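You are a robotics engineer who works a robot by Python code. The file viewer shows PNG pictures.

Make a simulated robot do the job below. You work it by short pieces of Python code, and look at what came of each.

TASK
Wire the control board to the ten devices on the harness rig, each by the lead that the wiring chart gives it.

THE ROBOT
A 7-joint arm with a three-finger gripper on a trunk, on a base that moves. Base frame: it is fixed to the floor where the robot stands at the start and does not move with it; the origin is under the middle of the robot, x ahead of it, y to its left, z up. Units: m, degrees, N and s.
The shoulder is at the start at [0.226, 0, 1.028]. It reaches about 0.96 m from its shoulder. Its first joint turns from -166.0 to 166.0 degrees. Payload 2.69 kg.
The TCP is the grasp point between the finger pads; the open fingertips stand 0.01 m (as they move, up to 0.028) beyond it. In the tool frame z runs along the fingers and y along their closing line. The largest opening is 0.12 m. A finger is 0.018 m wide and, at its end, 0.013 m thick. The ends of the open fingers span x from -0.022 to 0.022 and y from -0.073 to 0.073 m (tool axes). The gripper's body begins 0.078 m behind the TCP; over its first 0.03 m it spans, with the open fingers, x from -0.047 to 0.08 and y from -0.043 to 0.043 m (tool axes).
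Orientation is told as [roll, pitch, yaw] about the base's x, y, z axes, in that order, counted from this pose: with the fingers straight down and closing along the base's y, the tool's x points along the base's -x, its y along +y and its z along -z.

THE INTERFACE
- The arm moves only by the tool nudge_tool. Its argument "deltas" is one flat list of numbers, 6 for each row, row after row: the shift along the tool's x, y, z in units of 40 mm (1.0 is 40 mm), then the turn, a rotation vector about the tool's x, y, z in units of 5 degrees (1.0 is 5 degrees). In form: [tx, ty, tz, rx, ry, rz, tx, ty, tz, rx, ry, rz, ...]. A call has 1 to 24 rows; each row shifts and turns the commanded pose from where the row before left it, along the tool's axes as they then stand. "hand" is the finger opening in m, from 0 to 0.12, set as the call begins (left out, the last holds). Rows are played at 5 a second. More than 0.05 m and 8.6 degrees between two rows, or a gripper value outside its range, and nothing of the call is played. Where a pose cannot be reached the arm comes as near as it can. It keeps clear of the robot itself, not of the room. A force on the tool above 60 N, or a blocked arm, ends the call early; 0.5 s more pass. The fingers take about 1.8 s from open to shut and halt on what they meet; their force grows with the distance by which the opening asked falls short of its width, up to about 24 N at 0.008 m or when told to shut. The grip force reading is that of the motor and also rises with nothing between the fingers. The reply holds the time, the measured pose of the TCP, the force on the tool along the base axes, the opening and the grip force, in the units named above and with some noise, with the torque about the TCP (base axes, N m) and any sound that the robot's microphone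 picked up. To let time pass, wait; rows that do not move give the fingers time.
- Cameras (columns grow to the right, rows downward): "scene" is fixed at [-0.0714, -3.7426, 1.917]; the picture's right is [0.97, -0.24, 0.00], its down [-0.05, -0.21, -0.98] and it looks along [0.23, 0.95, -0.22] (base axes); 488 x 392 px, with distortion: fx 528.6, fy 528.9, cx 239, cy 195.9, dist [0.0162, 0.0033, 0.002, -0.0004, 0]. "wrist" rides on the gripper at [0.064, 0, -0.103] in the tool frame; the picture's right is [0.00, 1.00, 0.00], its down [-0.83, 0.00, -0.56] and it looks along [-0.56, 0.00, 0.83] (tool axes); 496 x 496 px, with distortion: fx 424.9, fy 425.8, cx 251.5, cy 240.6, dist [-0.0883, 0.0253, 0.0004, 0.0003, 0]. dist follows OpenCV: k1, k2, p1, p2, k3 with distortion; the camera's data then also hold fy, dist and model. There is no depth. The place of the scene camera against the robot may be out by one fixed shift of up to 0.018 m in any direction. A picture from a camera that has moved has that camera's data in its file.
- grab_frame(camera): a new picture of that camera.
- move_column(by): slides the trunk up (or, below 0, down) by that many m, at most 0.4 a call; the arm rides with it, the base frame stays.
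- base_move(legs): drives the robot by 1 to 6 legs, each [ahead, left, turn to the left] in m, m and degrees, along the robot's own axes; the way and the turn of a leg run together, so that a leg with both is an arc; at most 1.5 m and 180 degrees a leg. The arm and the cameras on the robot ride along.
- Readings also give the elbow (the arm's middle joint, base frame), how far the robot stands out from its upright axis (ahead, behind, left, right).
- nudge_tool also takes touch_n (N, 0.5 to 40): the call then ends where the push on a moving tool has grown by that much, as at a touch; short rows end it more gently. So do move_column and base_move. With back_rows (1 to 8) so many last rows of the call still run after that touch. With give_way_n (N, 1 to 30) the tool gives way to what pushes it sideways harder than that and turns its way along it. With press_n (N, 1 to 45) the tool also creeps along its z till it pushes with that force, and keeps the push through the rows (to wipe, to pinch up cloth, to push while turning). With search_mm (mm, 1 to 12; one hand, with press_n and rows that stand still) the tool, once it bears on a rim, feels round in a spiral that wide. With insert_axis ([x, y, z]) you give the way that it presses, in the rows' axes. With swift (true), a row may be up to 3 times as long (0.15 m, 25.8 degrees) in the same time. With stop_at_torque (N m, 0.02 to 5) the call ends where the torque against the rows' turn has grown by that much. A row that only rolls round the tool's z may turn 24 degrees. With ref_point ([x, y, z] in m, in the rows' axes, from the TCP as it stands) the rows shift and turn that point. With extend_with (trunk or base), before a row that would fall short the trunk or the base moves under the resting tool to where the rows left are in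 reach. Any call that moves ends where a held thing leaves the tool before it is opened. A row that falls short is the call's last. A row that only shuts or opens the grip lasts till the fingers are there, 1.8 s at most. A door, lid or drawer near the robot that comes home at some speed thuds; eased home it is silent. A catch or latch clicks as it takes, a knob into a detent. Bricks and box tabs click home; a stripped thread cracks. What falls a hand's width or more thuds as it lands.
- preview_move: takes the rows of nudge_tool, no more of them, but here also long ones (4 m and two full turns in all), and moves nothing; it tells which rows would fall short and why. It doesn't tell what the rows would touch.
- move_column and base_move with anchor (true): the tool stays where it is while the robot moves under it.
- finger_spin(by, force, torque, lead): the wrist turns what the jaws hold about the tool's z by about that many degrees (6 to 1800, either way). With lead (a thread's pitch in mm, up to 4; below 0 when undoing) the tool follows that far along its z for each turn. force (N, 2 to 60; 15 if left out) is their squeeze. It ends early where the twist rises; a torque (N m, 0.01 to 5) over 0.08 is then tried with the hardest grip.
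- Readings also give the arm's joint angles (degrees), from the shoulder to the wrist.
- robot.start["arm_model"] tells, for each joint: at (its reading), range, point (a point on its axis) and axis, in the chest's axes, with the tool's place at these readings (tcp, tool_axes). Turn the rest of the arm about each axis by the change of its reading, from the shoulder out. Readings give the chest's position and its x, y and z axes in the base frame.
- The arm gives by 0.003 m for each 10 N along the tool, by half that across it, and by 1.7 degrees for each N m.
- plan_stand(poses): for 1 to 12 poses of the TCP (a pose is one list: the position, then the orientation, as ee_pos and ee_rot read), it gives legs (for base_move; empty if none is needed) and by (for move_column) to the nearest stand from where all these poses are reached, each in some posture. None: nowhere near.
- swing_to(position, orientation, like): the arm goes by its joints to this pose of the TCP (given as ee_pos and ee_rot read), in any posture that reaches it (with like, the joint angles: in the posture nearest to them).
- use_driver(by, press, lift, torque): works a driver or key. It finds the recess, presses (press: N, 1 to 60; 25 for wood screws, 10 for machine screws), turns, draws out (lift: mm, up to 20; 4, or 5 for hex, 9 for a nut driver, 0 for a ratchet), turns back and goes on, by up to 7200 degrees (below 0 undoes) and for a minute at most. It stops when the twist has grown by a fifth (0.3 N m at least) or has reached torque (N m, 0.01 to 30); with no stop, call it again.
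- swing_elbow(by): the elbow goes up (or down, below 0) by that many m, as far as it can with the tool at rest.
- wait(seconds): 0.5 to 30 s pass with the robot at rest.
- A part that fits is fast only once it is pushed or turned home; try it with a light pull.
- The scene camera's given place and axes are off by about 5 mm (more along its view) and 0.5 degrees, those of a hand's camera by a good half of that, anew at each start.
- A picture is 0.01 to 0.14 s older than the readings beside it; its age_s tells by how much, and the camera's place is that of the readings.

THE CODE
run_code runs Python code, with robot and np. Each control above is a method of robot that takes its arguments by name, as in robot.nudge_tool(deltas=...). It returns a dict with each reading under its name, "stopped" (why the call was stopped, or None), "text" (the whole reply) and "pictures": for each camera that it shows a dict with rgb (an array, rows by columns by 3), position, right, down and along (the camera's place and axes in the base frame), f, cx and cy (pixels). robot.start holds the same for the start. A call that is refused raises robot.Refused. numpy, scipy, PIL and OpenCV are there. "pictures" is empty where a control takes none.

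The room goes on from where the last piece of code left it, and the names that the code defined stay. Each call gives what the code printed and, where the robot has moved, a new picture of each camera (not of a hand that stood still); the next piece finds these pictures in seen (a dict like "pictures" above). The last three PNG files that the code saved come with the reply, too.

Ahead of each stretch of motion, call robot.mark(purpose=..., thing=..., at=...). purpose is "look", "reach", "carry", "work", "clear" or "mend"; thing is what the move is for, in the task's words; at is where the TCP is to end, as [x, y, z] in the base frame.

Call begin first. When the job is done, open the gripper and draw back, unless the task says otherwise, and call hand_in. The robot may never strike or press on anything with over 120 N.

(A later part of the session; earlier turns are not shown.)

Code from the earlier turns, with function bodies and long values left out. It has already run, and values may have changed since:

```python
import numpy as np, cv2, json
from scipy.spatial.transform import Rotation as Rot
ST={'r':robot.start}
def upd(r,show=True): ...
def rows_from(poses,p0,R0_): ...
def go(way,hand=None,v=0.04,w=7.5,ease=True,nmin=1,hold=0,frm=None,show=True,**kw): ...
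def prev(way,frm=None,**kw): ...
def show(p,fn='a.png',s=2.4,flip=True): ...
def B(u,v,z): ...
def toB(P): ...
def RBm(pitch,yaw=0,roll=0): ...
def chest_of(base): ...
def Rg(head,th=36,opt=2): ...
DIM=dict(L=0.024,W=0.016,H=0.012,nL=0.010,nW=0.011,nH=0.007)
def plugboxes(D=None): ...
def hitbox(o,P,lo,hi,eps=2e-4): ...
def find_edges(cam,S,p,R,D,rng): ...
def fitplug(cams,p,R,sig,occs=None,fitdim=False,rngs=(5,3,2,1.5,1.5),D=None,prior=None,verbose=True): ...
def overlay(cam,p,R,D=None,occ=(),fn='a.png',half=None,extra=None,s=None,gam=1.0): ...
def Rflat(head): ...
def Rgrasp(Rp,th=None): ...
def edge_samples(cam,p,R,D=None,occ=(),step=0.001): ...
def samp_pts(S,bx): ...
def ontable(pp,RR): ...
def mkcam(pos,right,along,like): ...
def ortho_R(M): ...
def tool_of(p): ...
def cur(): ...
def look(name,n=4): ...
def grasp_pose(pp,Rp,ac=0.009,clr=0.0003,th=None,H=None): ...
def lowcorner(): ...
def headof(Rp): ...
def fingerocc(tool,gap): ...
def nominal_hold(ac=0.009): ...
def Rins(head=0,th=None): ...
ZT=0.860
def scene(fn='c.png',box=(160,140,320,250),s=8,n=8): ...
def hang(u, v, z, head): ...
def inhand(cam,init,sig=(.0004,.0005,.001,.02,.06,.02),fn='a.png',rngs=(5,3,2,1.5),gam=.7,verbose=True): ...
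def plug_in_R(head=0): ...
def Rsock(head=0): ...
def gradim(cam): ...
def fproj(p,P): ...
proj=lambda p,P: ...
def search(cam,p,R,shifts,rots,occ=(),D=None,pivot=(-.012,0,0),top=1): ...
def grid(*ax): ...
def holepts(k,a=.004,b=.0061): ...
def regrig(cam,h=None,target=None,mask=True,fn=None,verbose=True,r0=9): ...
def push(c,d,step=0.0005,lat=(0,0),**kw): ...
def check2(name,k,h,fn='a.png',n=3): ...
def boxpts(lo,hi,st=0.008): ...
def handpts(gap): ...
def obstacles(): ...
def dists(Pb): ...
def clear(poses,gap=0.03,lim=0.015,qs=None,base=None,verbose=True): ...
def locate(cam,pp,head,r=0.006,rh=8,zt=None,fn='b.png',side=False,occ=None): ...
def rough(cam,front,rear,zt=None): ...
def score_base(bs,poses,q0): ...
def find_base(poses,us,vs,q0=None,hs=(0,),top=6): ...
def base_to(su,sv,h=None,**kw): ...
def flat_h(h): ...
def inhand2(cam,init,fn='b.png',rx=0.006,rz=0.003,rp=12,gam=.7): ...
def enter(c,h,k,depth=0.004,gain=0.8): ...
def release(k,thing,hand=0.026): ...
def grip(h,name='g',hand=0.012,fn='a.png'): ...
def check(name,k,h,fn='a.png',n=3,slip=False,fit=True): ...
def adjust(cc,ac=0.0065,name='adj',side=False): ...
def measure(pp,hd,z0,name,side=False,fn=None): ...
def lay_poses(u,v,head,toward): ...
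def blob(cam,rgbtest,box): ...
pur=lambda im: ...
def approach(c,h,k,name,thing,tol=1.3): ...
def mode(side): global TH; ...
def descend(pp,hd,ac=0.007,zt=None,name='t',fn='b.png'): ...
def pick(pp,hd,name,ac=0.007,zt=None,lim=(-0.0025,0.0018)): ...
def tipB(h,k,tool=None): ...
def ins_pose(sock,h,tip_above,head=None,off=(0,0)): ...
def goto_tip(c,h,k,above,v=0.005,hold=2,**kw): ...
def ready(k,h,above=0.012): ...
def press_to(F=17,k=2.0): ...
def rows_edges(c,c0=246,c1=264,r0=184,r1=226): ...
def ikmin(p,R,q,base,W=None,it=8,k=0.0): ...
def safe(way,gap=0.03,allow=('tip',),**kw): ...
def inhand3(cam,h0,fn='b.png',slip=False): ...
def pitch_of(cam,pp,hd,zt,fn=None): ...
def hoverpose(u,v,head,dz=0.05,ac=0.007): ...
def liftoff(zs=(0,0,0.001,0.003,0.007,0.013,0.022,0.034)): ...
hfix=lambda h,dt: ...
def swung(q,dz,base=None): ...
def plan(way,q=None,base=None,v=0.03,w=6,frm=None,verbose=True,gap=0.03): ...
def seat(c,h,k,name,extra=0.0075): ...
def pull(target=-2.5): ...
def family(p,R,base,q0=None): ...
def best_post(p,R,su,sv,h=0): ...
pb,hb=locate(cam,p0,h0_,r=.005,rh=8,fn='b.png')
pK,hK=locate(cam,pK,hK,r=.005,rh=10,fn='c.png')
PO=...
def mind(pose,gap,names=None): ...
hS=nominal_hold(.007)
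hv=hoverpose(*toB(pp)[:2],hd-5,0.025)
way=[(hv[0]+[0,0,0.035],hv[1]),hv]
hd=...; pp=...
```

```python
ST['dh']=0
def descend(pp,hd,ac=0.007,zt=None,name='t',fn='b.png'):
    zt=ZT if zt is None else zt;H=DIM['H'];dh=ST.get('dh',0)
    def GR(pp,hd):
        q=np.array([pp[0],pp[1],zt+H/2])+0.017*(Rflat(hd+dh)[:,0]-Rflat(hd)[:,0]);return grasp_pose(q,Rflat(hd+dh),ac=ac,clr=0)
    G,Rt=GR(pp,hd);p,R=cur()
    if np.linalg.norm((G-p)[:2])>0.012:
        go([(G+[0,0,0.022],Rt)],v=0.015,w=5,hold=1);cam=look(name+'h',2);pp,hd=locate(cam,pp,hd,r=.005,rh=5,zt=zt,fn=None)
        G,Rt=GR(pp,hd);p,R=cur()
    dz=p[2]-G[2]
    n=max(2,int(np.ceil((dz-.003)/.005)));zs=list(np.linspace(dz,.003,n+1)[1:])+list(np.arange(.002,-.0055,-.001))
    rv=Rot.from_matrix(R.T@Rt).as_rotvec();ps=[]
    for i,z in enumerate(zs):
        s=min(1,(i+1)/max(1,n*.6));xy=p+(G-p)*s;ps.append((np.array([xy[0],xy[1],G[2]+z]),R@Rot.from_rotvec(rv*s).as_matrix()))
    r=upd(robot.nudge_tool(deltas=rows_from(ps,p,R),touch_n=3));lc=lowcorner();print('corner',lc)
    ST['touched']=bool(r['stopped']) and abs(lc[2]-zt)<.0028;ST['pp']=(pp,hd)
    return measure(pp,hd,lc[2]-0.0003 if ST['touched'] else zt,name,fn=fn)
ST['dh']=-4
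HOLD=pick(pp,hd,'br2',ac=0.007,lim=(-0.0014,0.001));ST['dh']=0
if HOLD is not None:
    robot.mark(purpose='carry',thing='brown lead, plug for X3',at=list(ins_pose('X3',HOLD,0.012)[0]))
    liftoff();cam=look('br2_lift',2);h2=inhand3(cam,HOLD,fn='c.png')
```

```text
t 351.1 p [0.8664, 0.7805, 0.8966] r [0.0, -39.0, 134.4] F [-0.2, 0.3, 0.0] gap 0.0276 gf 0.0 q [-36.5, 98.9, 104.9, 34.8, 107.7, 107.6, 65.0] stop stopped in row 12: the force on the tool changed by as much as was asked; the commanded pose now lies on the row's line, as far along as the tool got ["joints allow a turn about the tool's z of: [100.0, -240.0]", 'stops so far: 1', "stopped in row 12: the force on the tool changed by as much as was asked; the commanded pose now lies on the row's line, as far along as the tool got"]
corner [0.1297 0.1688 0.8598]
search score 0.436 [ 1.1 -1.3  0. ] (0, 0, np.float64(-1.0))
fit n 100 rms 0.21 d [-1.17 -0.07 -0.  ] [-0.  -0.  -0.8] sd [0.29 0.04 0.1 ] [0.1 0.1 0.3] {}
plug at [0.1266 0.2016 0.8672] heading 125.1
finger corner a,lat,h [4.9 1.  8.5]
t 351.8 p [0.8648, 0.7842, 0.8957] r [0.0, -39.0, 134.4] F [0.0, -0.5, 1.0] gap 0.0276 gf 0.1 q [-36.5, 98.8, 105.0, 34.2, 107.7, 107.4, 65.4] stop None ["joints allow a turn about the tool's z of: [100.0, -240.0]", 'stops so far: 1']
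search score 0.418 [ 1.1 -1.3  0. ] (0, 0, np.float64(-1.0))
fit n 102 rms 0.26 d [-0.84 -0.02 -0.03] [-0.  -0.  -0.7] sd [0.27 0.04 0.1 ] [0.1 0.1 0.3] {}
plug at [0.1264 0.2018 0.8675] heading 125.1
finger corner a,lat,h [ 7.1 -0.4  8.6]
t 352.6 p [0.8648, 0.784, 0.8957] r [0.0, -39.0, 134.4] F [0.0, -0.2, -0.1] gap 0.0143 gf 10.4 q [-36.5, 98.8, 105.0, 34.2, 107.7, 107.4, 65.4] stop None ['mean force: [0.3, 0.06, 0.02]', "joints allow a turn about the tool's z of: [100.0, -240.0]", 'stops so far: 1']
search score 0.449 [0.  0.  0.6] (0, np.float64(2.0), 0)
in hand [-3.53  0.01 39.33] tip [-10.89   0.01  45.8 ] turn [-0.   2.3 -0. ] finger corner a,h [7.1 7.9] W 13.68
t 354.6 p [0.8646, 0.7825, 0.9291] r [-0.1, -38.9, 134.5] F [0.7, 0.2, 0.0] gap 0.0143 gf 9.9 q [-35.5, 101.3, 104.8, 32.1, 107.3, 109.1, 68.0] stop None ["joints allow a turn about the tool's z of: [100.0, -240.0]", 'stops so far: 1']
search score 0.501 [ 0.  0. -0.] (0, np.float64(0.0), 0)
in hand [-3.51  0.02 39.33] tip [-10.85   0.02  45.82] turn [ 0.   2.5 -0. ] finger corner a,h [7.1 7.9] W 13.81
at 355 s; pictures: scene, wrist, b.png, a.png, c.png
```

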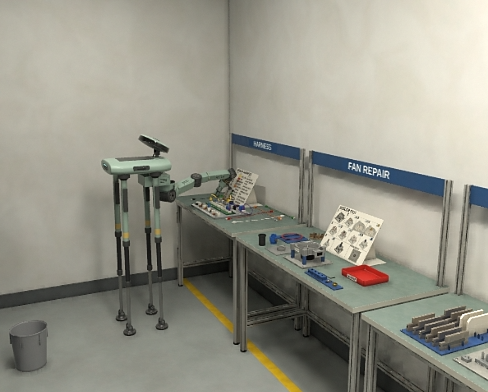

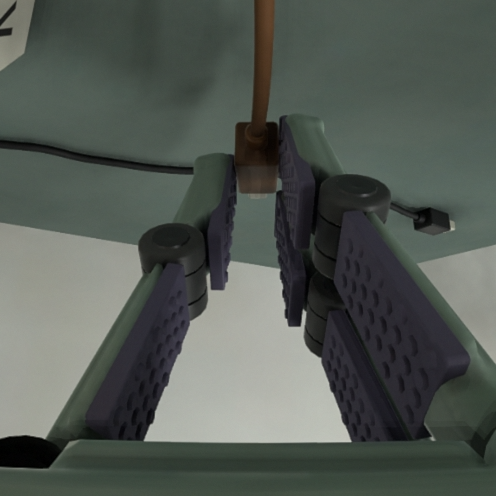

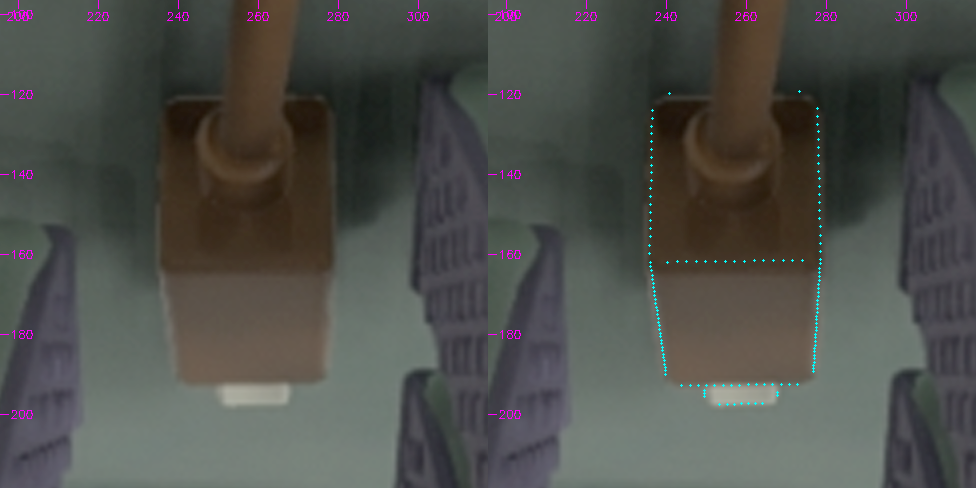

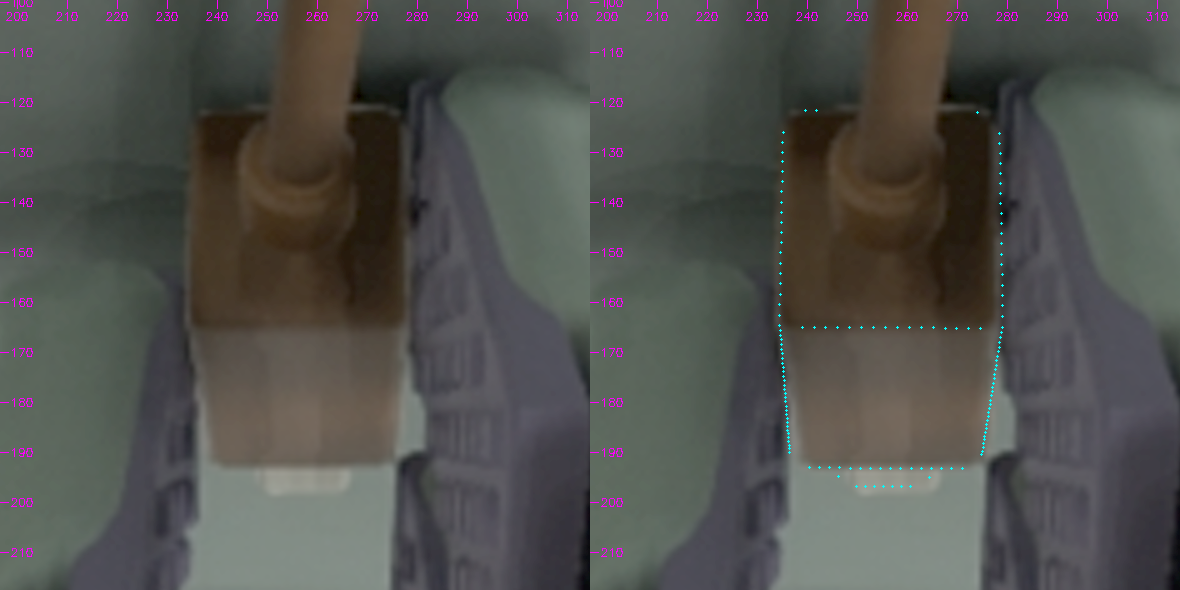

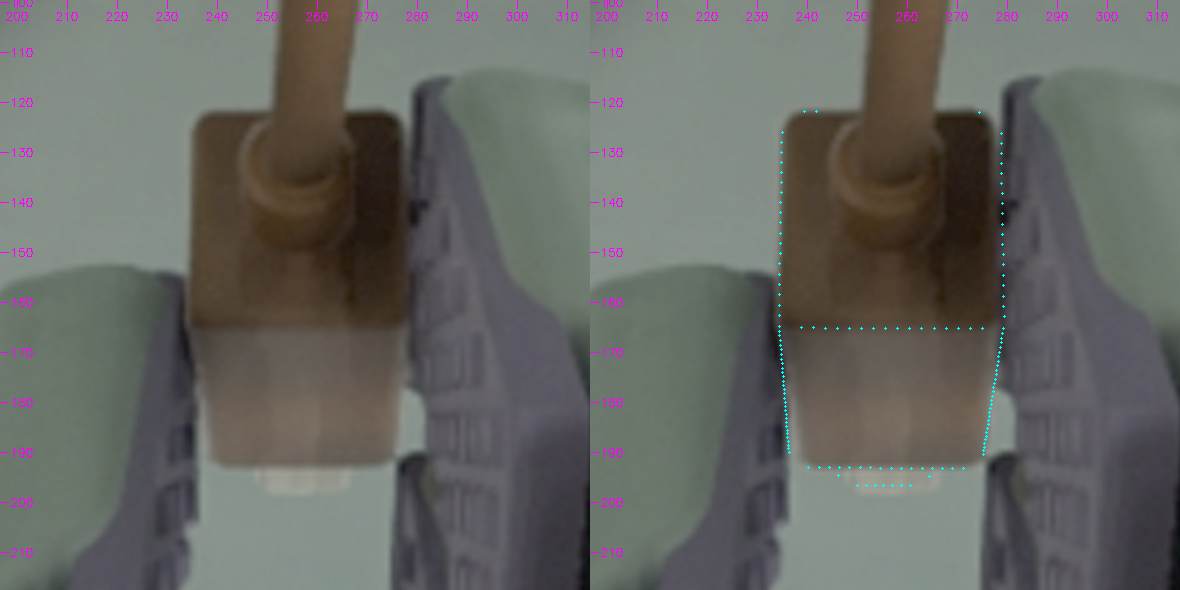

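```python
HOLD=h2;p,R=cur();rd=ready('X3',HOLD)
way=[(p+[0,0,0.04],R),(B(0.11,0.16,1.05),RBm(-15,115)),(B(0.04,0.09,1.11),RBm(25,100)),(B(0.0,-0.02,1.06),RBm(48,90)),rd[0]]
if safe(way,gap=.0143):
    go(way,v=0.028,w=6,hold=1)
    cam=look('br_x3a',2);show(cam,'b.png',flip=False);scene(box=(190,165,260,220),s=17)
    c,h=check('br_x3b','X3',HOLD)
```

```text
plan: err 0.000 margin 0 elbow z 0.99 elbow by body z 1.15 [-76.  81.  65.  92.  52.  98.  63.] rows 21 near {}
t 359.4 p [0.7741, 0.5219, 0.9784] r [-0.2, 48.2, 101.5] F [0.3, -0.7, -0.4] gap 0.0143 gf 10.6 q [-79.3, 87.9, 71.9, 93.4, 44.8, 91.9, 67.2] stop None ["joints allow a turn about the tool's z of: [120.0, -130.0]", 'stops so far: 1']
search score 0.558 [ 0.   0.  -0.6] (0, np.float64(-3.5), 0)
in hand [-3.67  0.02 39.07] tip [-11.42   0.03  45.07] turn [ 0.  -1.3 -0. ] finger corner a,h [7.2 8.7] W 13.85
reg {'X6': 23, 'X2': 40, 'X5': 11, 'FAN': 18, 'X3': 40, 'PRESS': 5} rms 0.20 shift [-1.08  2.19 -1.09] [0.03 0.02 0.02]
tip rel socket mm [-1.96  0.61 41.18] tilt [ 3.9 -0.1  0.1]
at 359 s; pictures: scene, wrist, b.png, c.png, a.png
```

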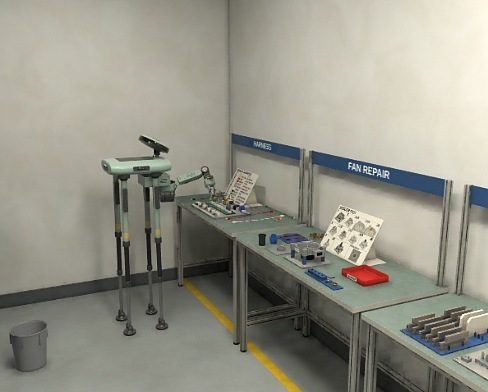

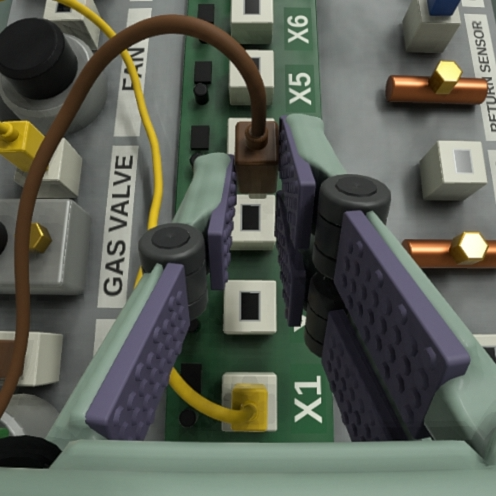

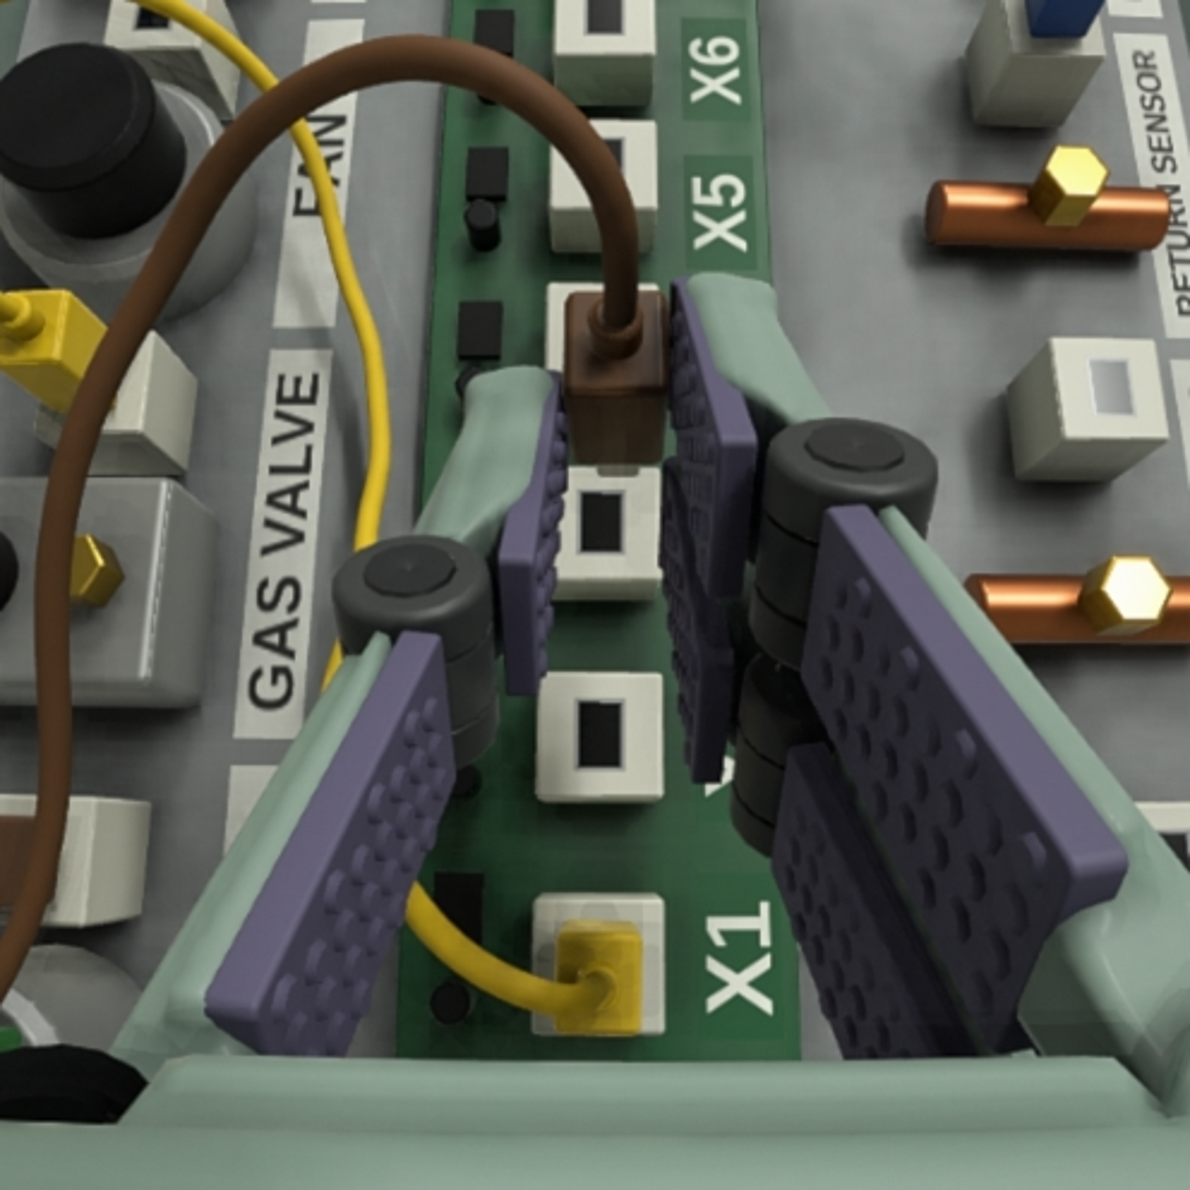

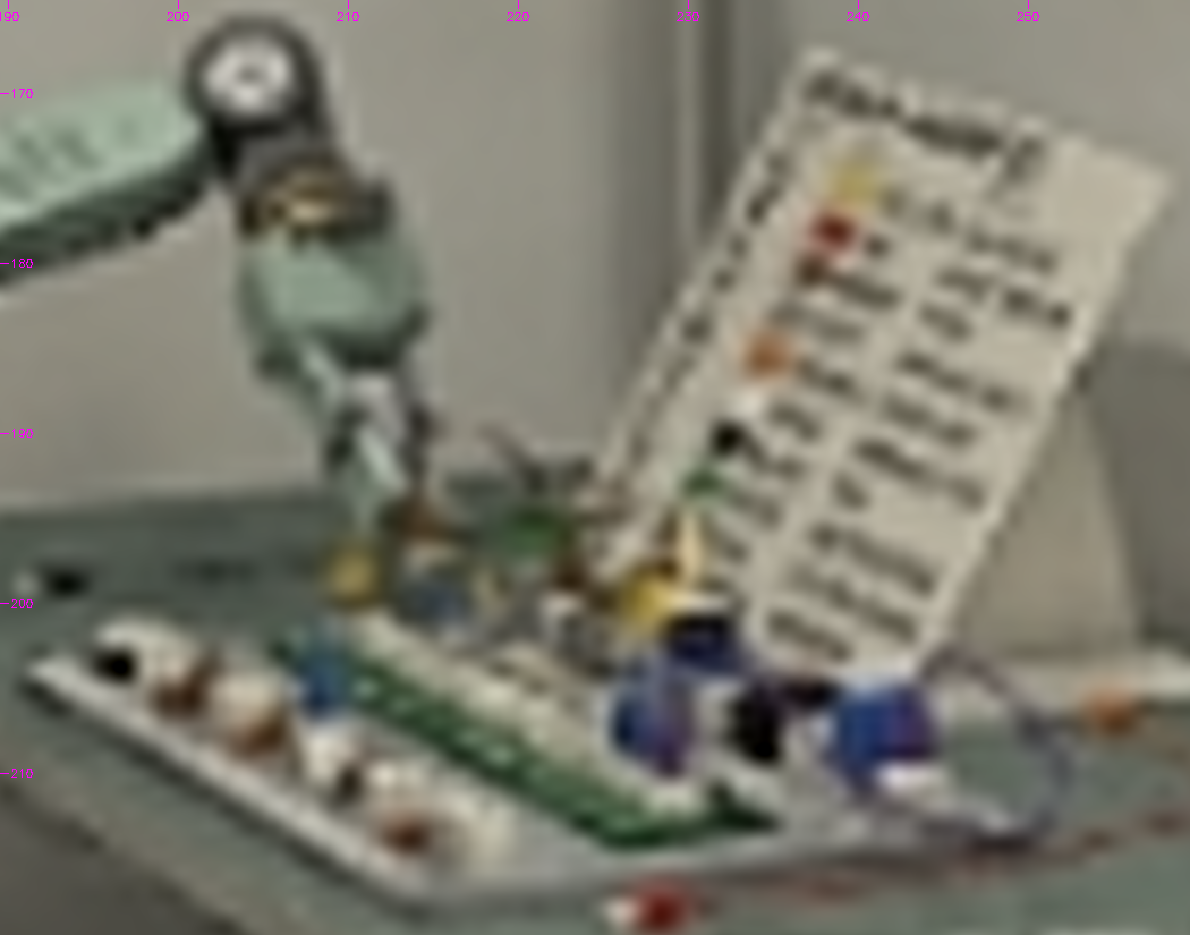

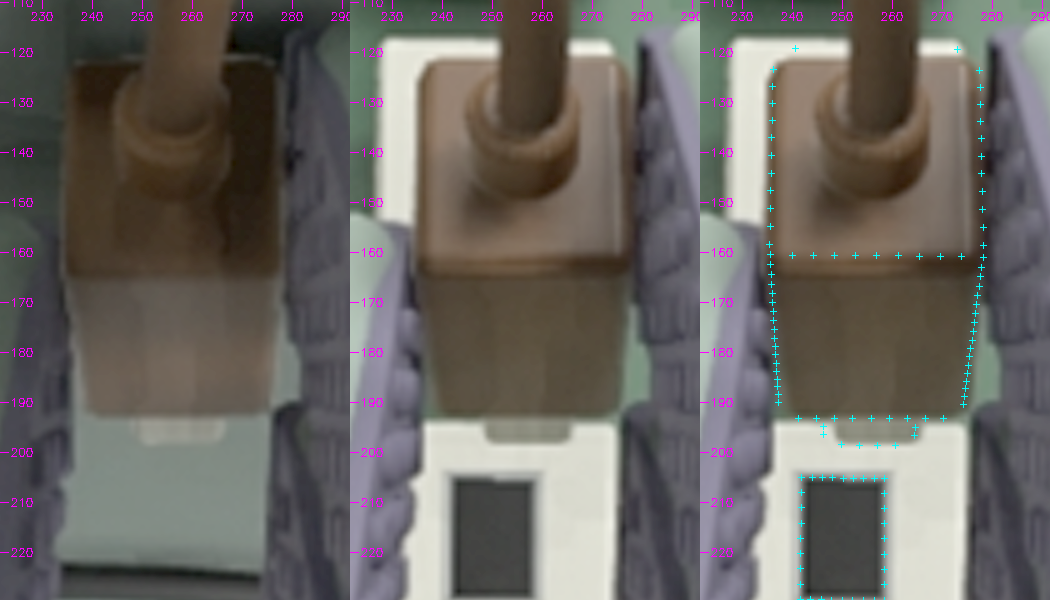

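```python
def approach(c,h,k,name,thing,tol=1.3,fit=False):
    for i in range(3):
        goto_tip(c,h,k,0.003);c,h=check(name+'_%d'%i,k,h,fn='b.png',fit=fit)
        t,a=tipB(h,k,c['tool'])
        if np.abs(t[:2]).max()<tol+0.7 and np.abs(a).max()<2.5: break
    robot.mark(purpose='work',thing=thing,at=list(ins_pose(k,h,-DIM['nL'])[0]))
    enter(c,h,k);c,_=check(name+'_in',k,h,fit=False)
    return c,h
def hmix(a,b,s=.5): return (a[0]*(1-s)+b[0]*s,a[1]@Rot.from_rotvec(Rot.from_matrix(a[1].T@b[1]).as_rotvec()*s).as_matrix())
h=hmix(HOLD,h,.4);h=(h[0]+[0,0.0005,0],h[1])
c,_=check('br_x3c','X3',h,fit=False)
goto_tip(c,h,'X3',0.010,v=0.012,hold=2)
c,_=check('br_x3d','X3',h,fit=False)
c,h=approach(c,h,'X3','br_x3','brown lead, plug into X3')
```

```text
reg {'X6': 23, 'X2': 40, 'X5': 11, 'FAN': 18, 'X3': 40, 'PRESS': 5} rms 0.19 shift [-1.08  2.23 -1.13] [0.04 0.02 0.02]
tip rel socket mm [-2.46  0.06 41.1 ] tilt [ 1.7 -0.1  0.1]
t 360.7 p [0.775, 0.5242, 0.9474] r [0.0, 50.1, 101.8] F [-0.5, 0.7, 0.3] gap 0.0143 gf 10.8 q [-79.8, 85.2, 74.7, 93.3, 45.7, 90.5, 69.9] stop None ['mean force: [0.32, -0.03, -0.17]', "joints allow a turn about the tool's z of: [110.0, -150.0]", 'stops so far: 1']
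reg {'X5': 35, 'X2': 40, 'X3': 16, 'X4': 20} rms 0.33 shift [-1.18  0.36 -1.09] [-0.23  0.07  0.05]
tip rel socket mm [ 0.31  0.7  10.35] tilt [0.  0.1 0.1]
t 361.6 p [0.7752, 0.524, 0.9393] r [0.1, 50.1, 101.7] F [-0.2, 0.6, -0.4] gap 0.0143 gf 10.3 q [-80.0, 84.5, 75.3, 93.7, 46.3, 90.1, 70.3] stop None ['mean force: [-0.01, -0.09, -0.02]', "joints allow a turn about the tool's z of: [110.0, -160.0]", 'stops so far: 1']
reg {'X5': 34, 'X2': 40, 'X3': 6, 'X4': 16} rms 0.23 shift [-1.05  0.76 -0.38] [-0.07  0.03 -0.02]
tip rel socket mm [0.24 0.23 2.24] tilt [-0.   0.2  0.1]
t 364.1 p [0.7751, 0.5245, 0.9358] r [0.1, 50.1, 101.7] F [0.9, 0.5, 0.4] gap 0.0143 gf 10.7 q [-80.1, 84.2, 75.4, 93.7, 46.6, 90.0, 70.4] stop stopped in row 9: the force on the tool changed by as much as was asked; the commanded pose now lies on the row's line, as far along as the tool got ["joints allow a turn about the tool's z of: [110.0, -160.0]", 'stops so far: 1', "stopped in row 9: the force on the tool changed by as much as was asked; the commanded pose now lies on the row's line, as far along as the tool got"]
reg {'X5': 25, 'X2': 40, 'X4': 24} rms 0.39 shift [-1.21  2.24  0.26] [0.03 0.05 0.06]
tip rel socket mm [ 0.25  0.21 -0.69] tilt [-0.1  0.2  0.1]
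at 364 s; pictures: scene, wrist, b.png, a.png
```

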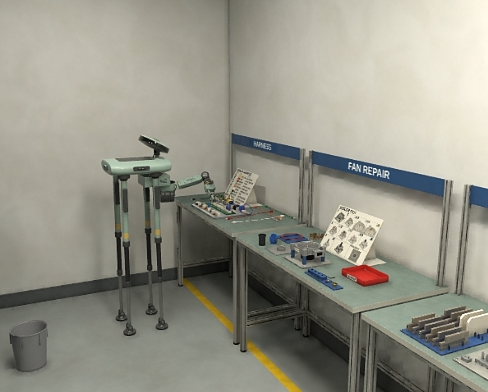

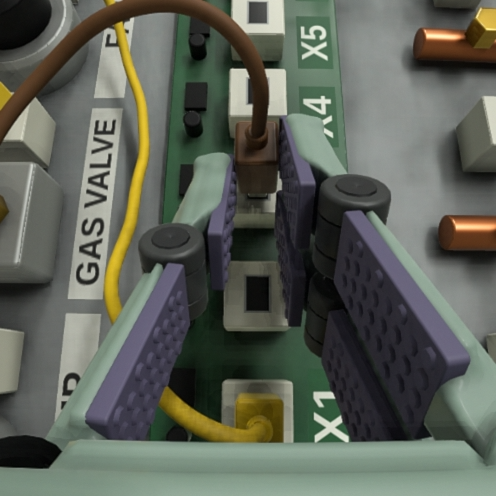

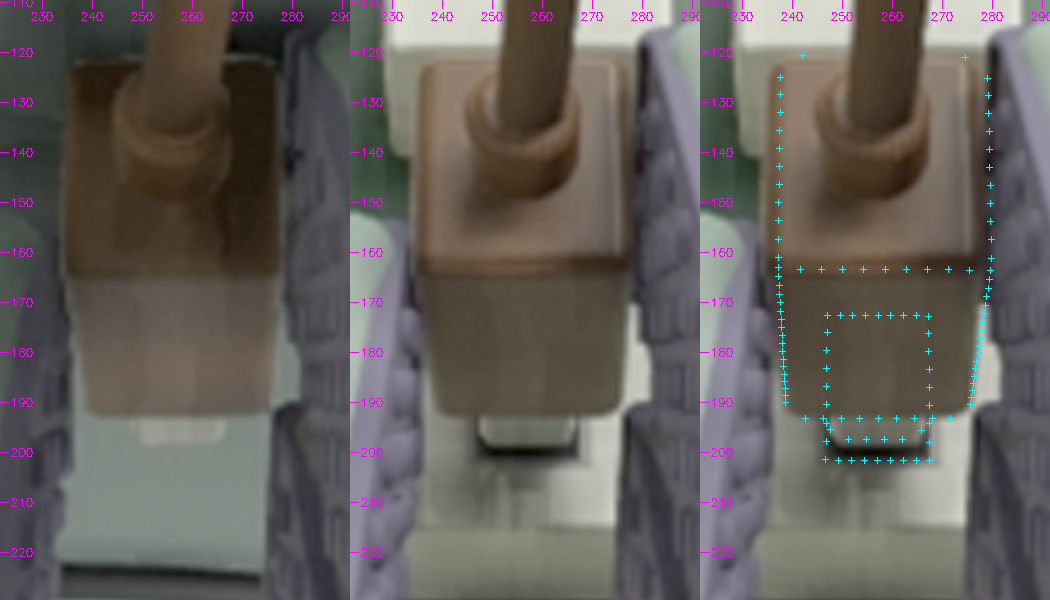

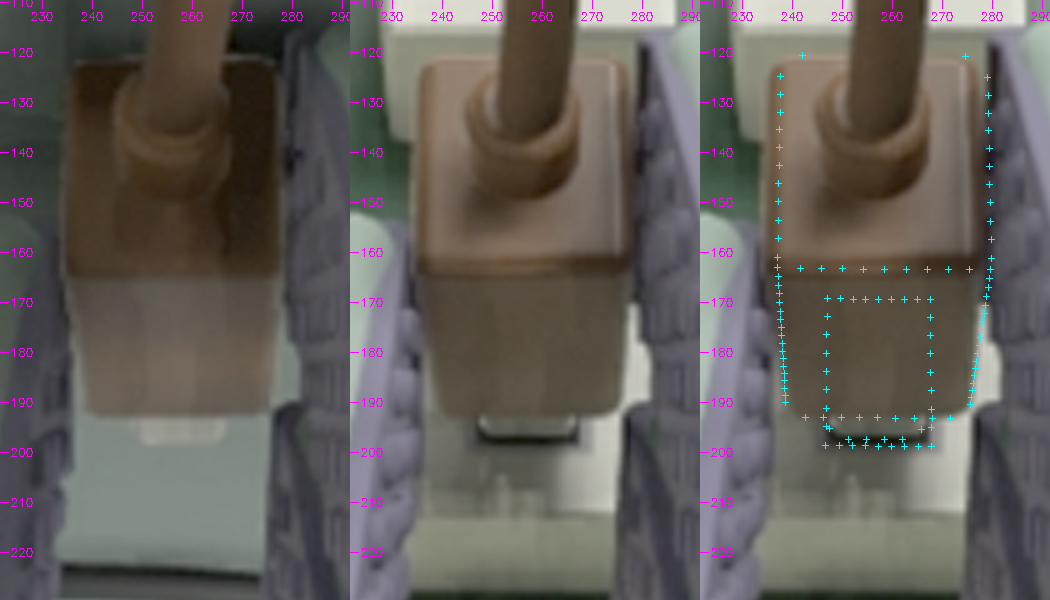

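```python
c,ok=seat(c,h,'X3','br_x3s')
```

```text
t 367.6 p [0.774, 0.5238, 0.9274] r [-0.9, 51.3, 100.7] F [1.0, 0.0, 17.2] gap 0.0139 gf 23.9 q [-80.4, 82.7, 75.9, 93.7, 46.9, 89.8, 71.7] stop None ["joints allow a turn about the tool's z of: [110.0, -170.0]", 'heard: snap', 'stops so far: 1']
reg {'X5': 9, 'X2': 40, 'X4': 15} rms 0.16 shift [-0.97  0.54 -1.71] [0.13 0.06 0.07]
tip rel socket mm [-0.27  0.36 -8.76] tilt [-1.5 -0.5 -0.2]
 up 6.9 mm -> 3.1 N []
 up 2.9 mm -> -2.6 N []
pull: rose 0.4 mm holds True
snapped True holds True
at 369 s; pictures: scene, wrist, a.png
```

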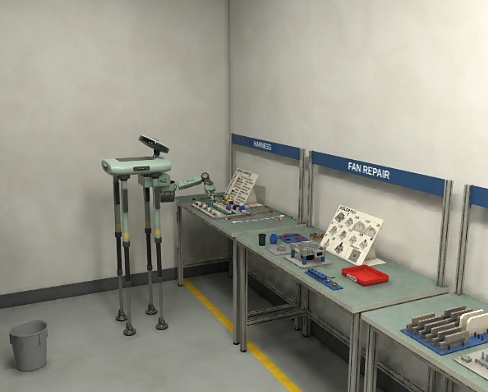

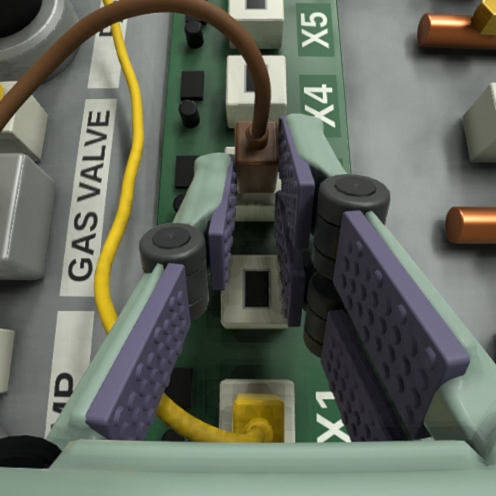

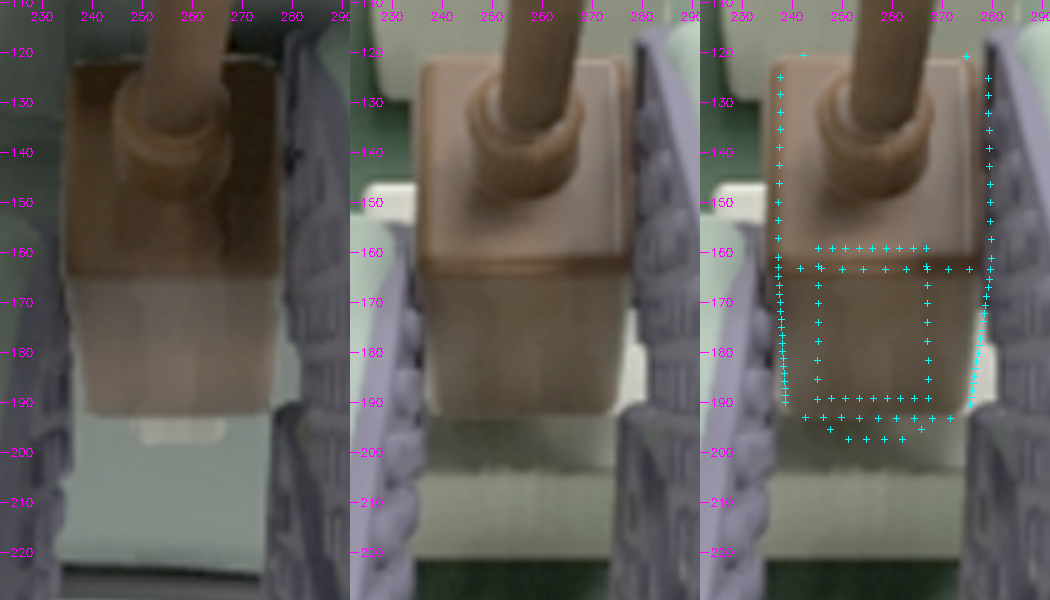

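```python
p,R=cur();back=(p-R[:,2]*0.025+[0,0,0.035],R)
mode(False);ST['head']=0;TH=33
hv=hoverpose(*toB(pK)[:2],hK,0.027)
way=[(B(-0.02,0.04,1.03),RBm(35,110)),(B(-0.05,0.19,1.0),RBm(-12,160)),(hv[0]+[0,0,0.03],hv[1]),hv]
if safe([back]+way,gap=0.024):
    release('X3','brown lead at X3',hand=0.023)
    go([back],v=0.02)
    robot.mark(purpose='reach',thing='black lead, plug for FAN',at=list(hv[0]-[0,0,0.027]))
    go(way,hand=0.03,hold=1)
    cam=look('bk_h',3);show(cam)
    pp,hd=locate(cam,pK,hK,r=.007,rh=8);pitch_of(cam,pp,hd,ZT)
```

```text
plan: err 0.000 margin 0 elbow z 1.00 elbow by body z 1.20 [-59. 111. 123.  46.  65. 114.  24.] rows 25 near {('socket X2', 'tip'): (8.8, 0), ('body', 'elbow'): (0, np.float64(1.2))}
NOT SAFE every row is in reach {('body', 'elbow'): (0, np.float64(1.2))}
at 369 s; pictures: scene, wrist
```

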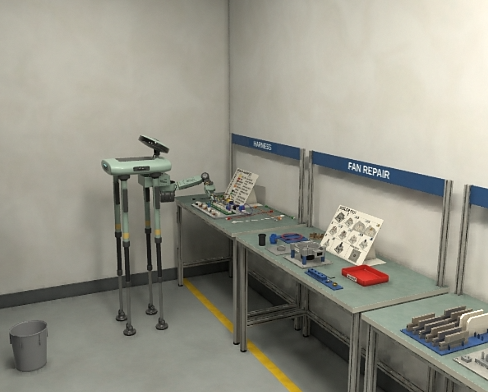

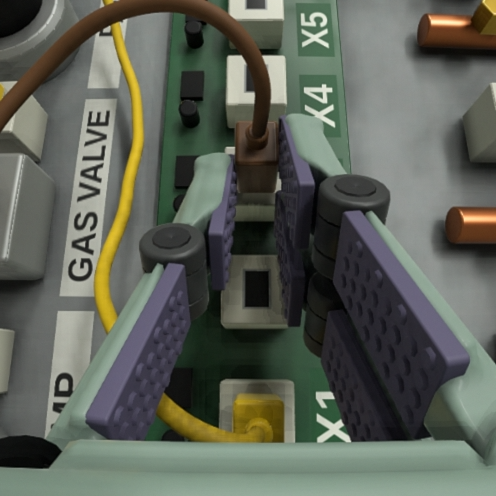

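```python
plan([back]+way,verbose=2)
way2=[(B(0.0,0.04,1.02),RBm(42,105)),(B(0.0,0.17,0.98),RBm(15,150)),(B(-0.035,0.245,0.945),RBm(-25,176)),hv]
plan([back]+way2,verbose=2);print(prev([back]+way2))
```

```text
[ 0.   -0.05  0.94] [-80.  84.  75.  92.  47.  91.  71.] 0.000 [-0.35  0.16  1.  ]
[ 0.   -0.04  0.97] [-79.  86.  73.  90.  45.  93.  71.] 0.000 [-0.35  0.16  1.02]
[-0.   -0.03  0.99] [-80.  89.  72.  89.  44.  94.  69.] 0.000 [-0.35  0.17  1.03]
[-0.01 -0.01  1.  ] [-83.  91.  71.  90.  45.  93.  66.] 0.000 [-0.37  0.17  1.05]
[-0.01  0.01  1.01] [-85.  94.  71.  91.  47.  93.  63.] 0.000 [-0.38  0.17  1.07]
[-0.02  0.03  1.02] [-87.  97.  70.  91.  48.  92.  60.] 0.000 [-0.4   0.17  1.08]
[-0.02  0.04  1.03] [-89. 100.  70.  91.  49.  92.  57.] 0.000 [-0.41  0.17  1.1 ]
[-0.02  0.06  1.03] [-90. 102.  72.  91.  51.  92.  54.] 0.000 [-0.41  0.17  1.11]
[-0.03  0.07  1.02] [-90. 104.  73.  90.  52.  93.  51.] 0.000 [-0.41  0.16  1.13]
[-0.03  0.08  1.02] [-90. 106.  75.  90.  53.  93.  48.] 0.000 [-0.41  0.16  1.14]
[-0.03  0.09  1.02] [-90. 109.  77.  89.  55.  94.  45.] 0.000 [-0.41  0.16  1.15]
[-0.03  0.11  1.02] [-90. 111.  79.  88.  56.  95.  42.] 0.000 [-0.41  0.15  1.16]
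[-0.04  0.12  1.01] [-89. 112.  81.  87.  57.  96.  39.] 0.000 [-0.4   0.15  1.17]
[-0.04  0.13  1.01] [-88. 114.  83.  86.  59.  97.  36.] 0.000 [-0.4   0.14  1.18]
[-0.04  0.15  1.01] [-87. 116.  85.  84.  60.  98.  33.] 0.000 [-0.39  0.14  1.19]
[-0.04  0.16  1.01] [-86. 117.  88.  83.  62.  99.  30.] 0.000 [-0.38  0.13  1.19]
[-0.05  0.17  1.  ] [-84. 118.  91.  81.  63. 100.  28.] 0.000 [-0.38  0.13  1.2 ]
[-0.05  0.18  1.  ] [-82. 119.  94.  79.  65. 102.  25.] 0.000 [-0.37  0.12  1.2 ]
[-0.05  0.2   0.99] [-79. 119.  97.  75.  66. 105.  23.] 0.000 [-0.35  0.12  1.2 ]
[-0.05  0.21  0.98] [-75. 118. 101.  70.  67. 108.  22.] 0.000 [-0.33  0.12  1.19]
[-0.05  0.22  0.97] [-71. 116. 105.  63.  68. 111.  22.] 0.000 [-0.31  0.11  1.18]
[-0.05  0.23  0.97] [-67. 114. 108.  56.  70. 115.  22.] 0.000 [-0.28  0.11  1.16]
[-0.05  0.25  0.96] [-61. 114. 121.  48.  64. 115.  25.] 0.000 [-0.25  0.09  1.16]
[-0.05  0.25  0.93] [-59. 112. 123.  45.  65. 115.  24.] 0.000 [-0.24  0.09  1.14]
[-0.05  0.25  0.92] [-59. 111. 123.  46.  65. 114.  24.] 0.000 [-0.25  0.09  1.14]
plan: err 0.000 margin 0 elbow z 1.00 elbow by body z 1.20 [-59. 111. 123.  46.  65. 114.  24.] rows 25 near {('body', 'elbow'): (0, np.float64(1.2))}
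[ 0.   -0.05  0.94] [-80.  84.  75.  92.  47.  91.  71.] 0.000 [-0.35  0.16  1.  ]
[ 0.   -0.04  0.97] [-79.  87.  73.  90.  45.  93.  71.] 0.000 [-0.35  0.16  1.02]
[ 0.   -0.02  0.99] [-81.  89.  72.  88.  44.  94.  69.] 0.000 [-0.35  0.17  1.03]
[0.   0.01 1.  ] [-83.  92.  71.  87.  45.  94.  67.] 0.000 [-0.37  0.17  1.05]
[0.   0.03 1.01] [-84.  94.  71.  86.  46.  94.  65.] 0.000 [-0.38  0.17  1.06]
[0.   0.05 1.02] [-86.  96.  71.  85.  48.  93.  62.] 0.000 [-0.39  0.17  1.08]
[0.   0.06 1.01] [-87.  97.  72.  86.  50.  91.  59.] 0.000 [-0.39  0.17  1.09]
[-0.    0.08  1.01] [-88.  99.  74.  86.  52.  90.  55.] 0.000 [-0.4   0.17  1.09]
[0.   0.09 1.  ] [-89. 101.  75.  86.  54.  89.  51.] 0.000 [-0.41  0.17  1.1 ]
[-0.    0.11  1.  ] [-90. 103.  77.  86.  55.  88.  48.] 0.000 [-0.41  0.17  1.11]
[0.   0.12 0.99] [-90. 104.  78.  86.  57.  87.  44.] 0.000 [-0.41  0.16  1.12]
[0.   0.14 0.99] [-90. 106.  80.  86.  59.  86.  40.] 0.000 [-0.41  0.16  1.13]
[-0.    0.15  0.98] [-90. 108.  82.  85.  61.  85.  36.] 0.000 [-0.41  0.16  1.14]
[-0.    0.17  0.98] [-89. 109.  84.  85.  63.  85.  32.] 0.000 [-0.41  0.15  1.15]
[-0.    0.18  0.98] [-87. 111.  87.  82.  64.  87.  30.] 0.000 [-0.39  0.15  1.16]
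[-0.01  0.19  0.97] [-85. 112.  90.  79.  64.  91.  28.] 0.000 [-0.38  0.14  1.16]
[-0.01  0.2   0.97] [-82. 113.  93.  76.  65.  94.  26.] 0.000 [-0.36  0.14  1.17]
[-0.02  0.21  0.96] [-79. 114.  96.  72.  66.  98.  24.] 0.000 [-0.35  0.13  1.17]
[-0.02  0.22  0.96] [-76. 114.  99.  68.  67. 101.  23.] 0.000 [-0.33  0.13  1.17]
[-0.03  0.23  0.95] [-73. 113. 102.  63.  68. 105.  22.] 0.000 [-0.31  0.12  1.16]
[-0.03  0.24  0.95] [-69. 113. 106.  59.  69. 108.  21.] 0.000 [-0.29  0.12  1.16]
[-0.04  0.24  0.94] [-66. 111. 109.  53.  71. 112.  21.] 0.000 [-0.27  0.11  1.15]
[-0.04  0.25  0.93] [-62. 110. 114.  48.  70. 115.  22.] 0.000 [-0.26  0.1   1.14]
[-0.05  0.25  0.92] [-60. 110. 120.  46.  67. 115.  23.] 0.000 [-0.25  0.1   1.14]
plan: err 0.000 margin 0 elbow z 1.00 elbow by body z 1.17 [-60. 110. 120.  46.  67. 115.  23.] rows 24 near {('body', 'elbow'): (0, np.float64(1.17))}
every row is in reach
at 369 s; pictures: scene, wrist
```

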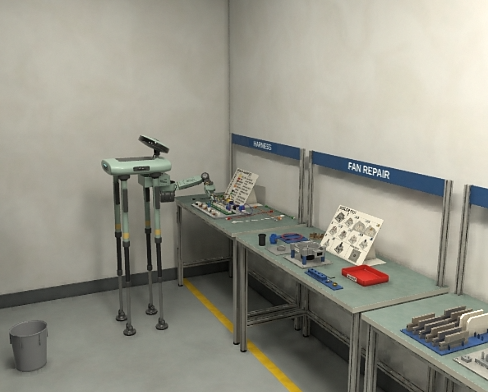

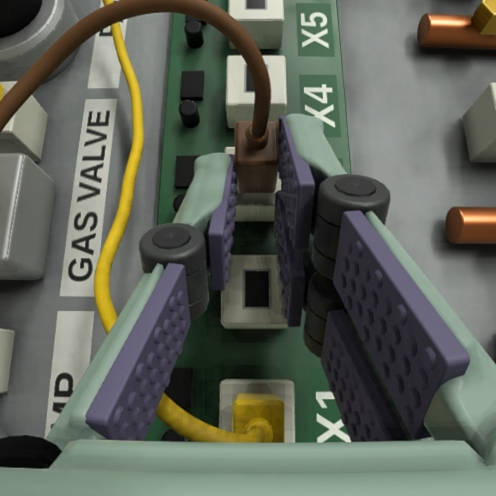

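```python
way=[(B(0.005,0.04,1.01),RBm(45,105)),(B(0.025,0.17,0.95),RBm(15,150)),(B(-0.025,0.245,0.935),RBm(-25,176)),hv]
if safe([back]+way,gap=0.024):
    release('X3','brown lead at X3',hand=0.023)
    go([back],v=0.02)
    robot.mark(purpose='reach',thing='black lead, plug for FAN',at=list(hv[0]-[0,0,0.027]))
    go(way,hand=0.03,hold=1,w=6.5)
    cam=look('bk_h',3);show(cam)
    pp,hd=locate(cam,pK,hK,r=.007,rh=8);pitch_of(cam,pp,hd,ZT)
```

```text
plan: err 0.000 margin 0 elbow z 1.00 elbow by body z 1.16 [-60. 110. 120.  46.  67. 115.  23.] rows 24 near {}
t 370.0 p [0.7742, 0.5233, 0.9298] r [-0.5, 50.0, 101.1] F [-0.2, -0.2, -1.6] gap 0.0233 gf 0.1 q [-80.3, 83.6, 75.7, 94.2, 47.3, 89.8, 70.8] stop None ['mean force: [0.39, 1.09, -1.22]', "joints allow a turn about the tool's z of: [110.0, -160.0]", 'stops so far: 1']
t 371.3 p [0.7702, 0.5428, 0.9807] r [-0.2, 50.0, 101.2] F [0.6, 0.8, -0.8] gap 0.0233 gf 0.0 q [-79.3, 87.4, 71.6, 89.3, 43.7, 94.7, 70.1] stop None ["joints allow a turn about the tool's z of: [110.0, -140.0]", 'stops so far: 1']
t 376.0 p [0.6638, 0.816, 0.9208] r [0.2, -32.9, -169.0] F [-0.9, 0.0, 0.2] gap 0.0298 gf 0.1 q [-61.7, 110.5, 117.9, 48.9, 67.9, 115.2, 21.6] stop None ["joints allow a turn about the tool's z of: [150.0, -200.0]", 'stops so far: 1']
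search score 0.557 [ 0.6144 -3.1928  0.    ] (0, 0, np.float64(1.0))
fit n 112 rms 0.27 d [ 0.17 -0.16 -0.05] [-0.   0.  -0.3] sd [0.16 0.04 0.1 ] [0.1 0.1 0.2] {}
plug at [-0.0732  0.2548  0.8665] heading -179.8
search score 0.550 [ 0.2  -0.01  0.  ] (0, np.float64(-1.0), 0)
fit n 112 rms 0.27 d [-0.08  0.01  0.12] [-0.   0.8 -0. ] sd [0.16 0.04 0.16] [0.2 0.6 0.2] {}
tail up -0.2
at 376 s; pictures: scene, wrist, a.png, b.png
```

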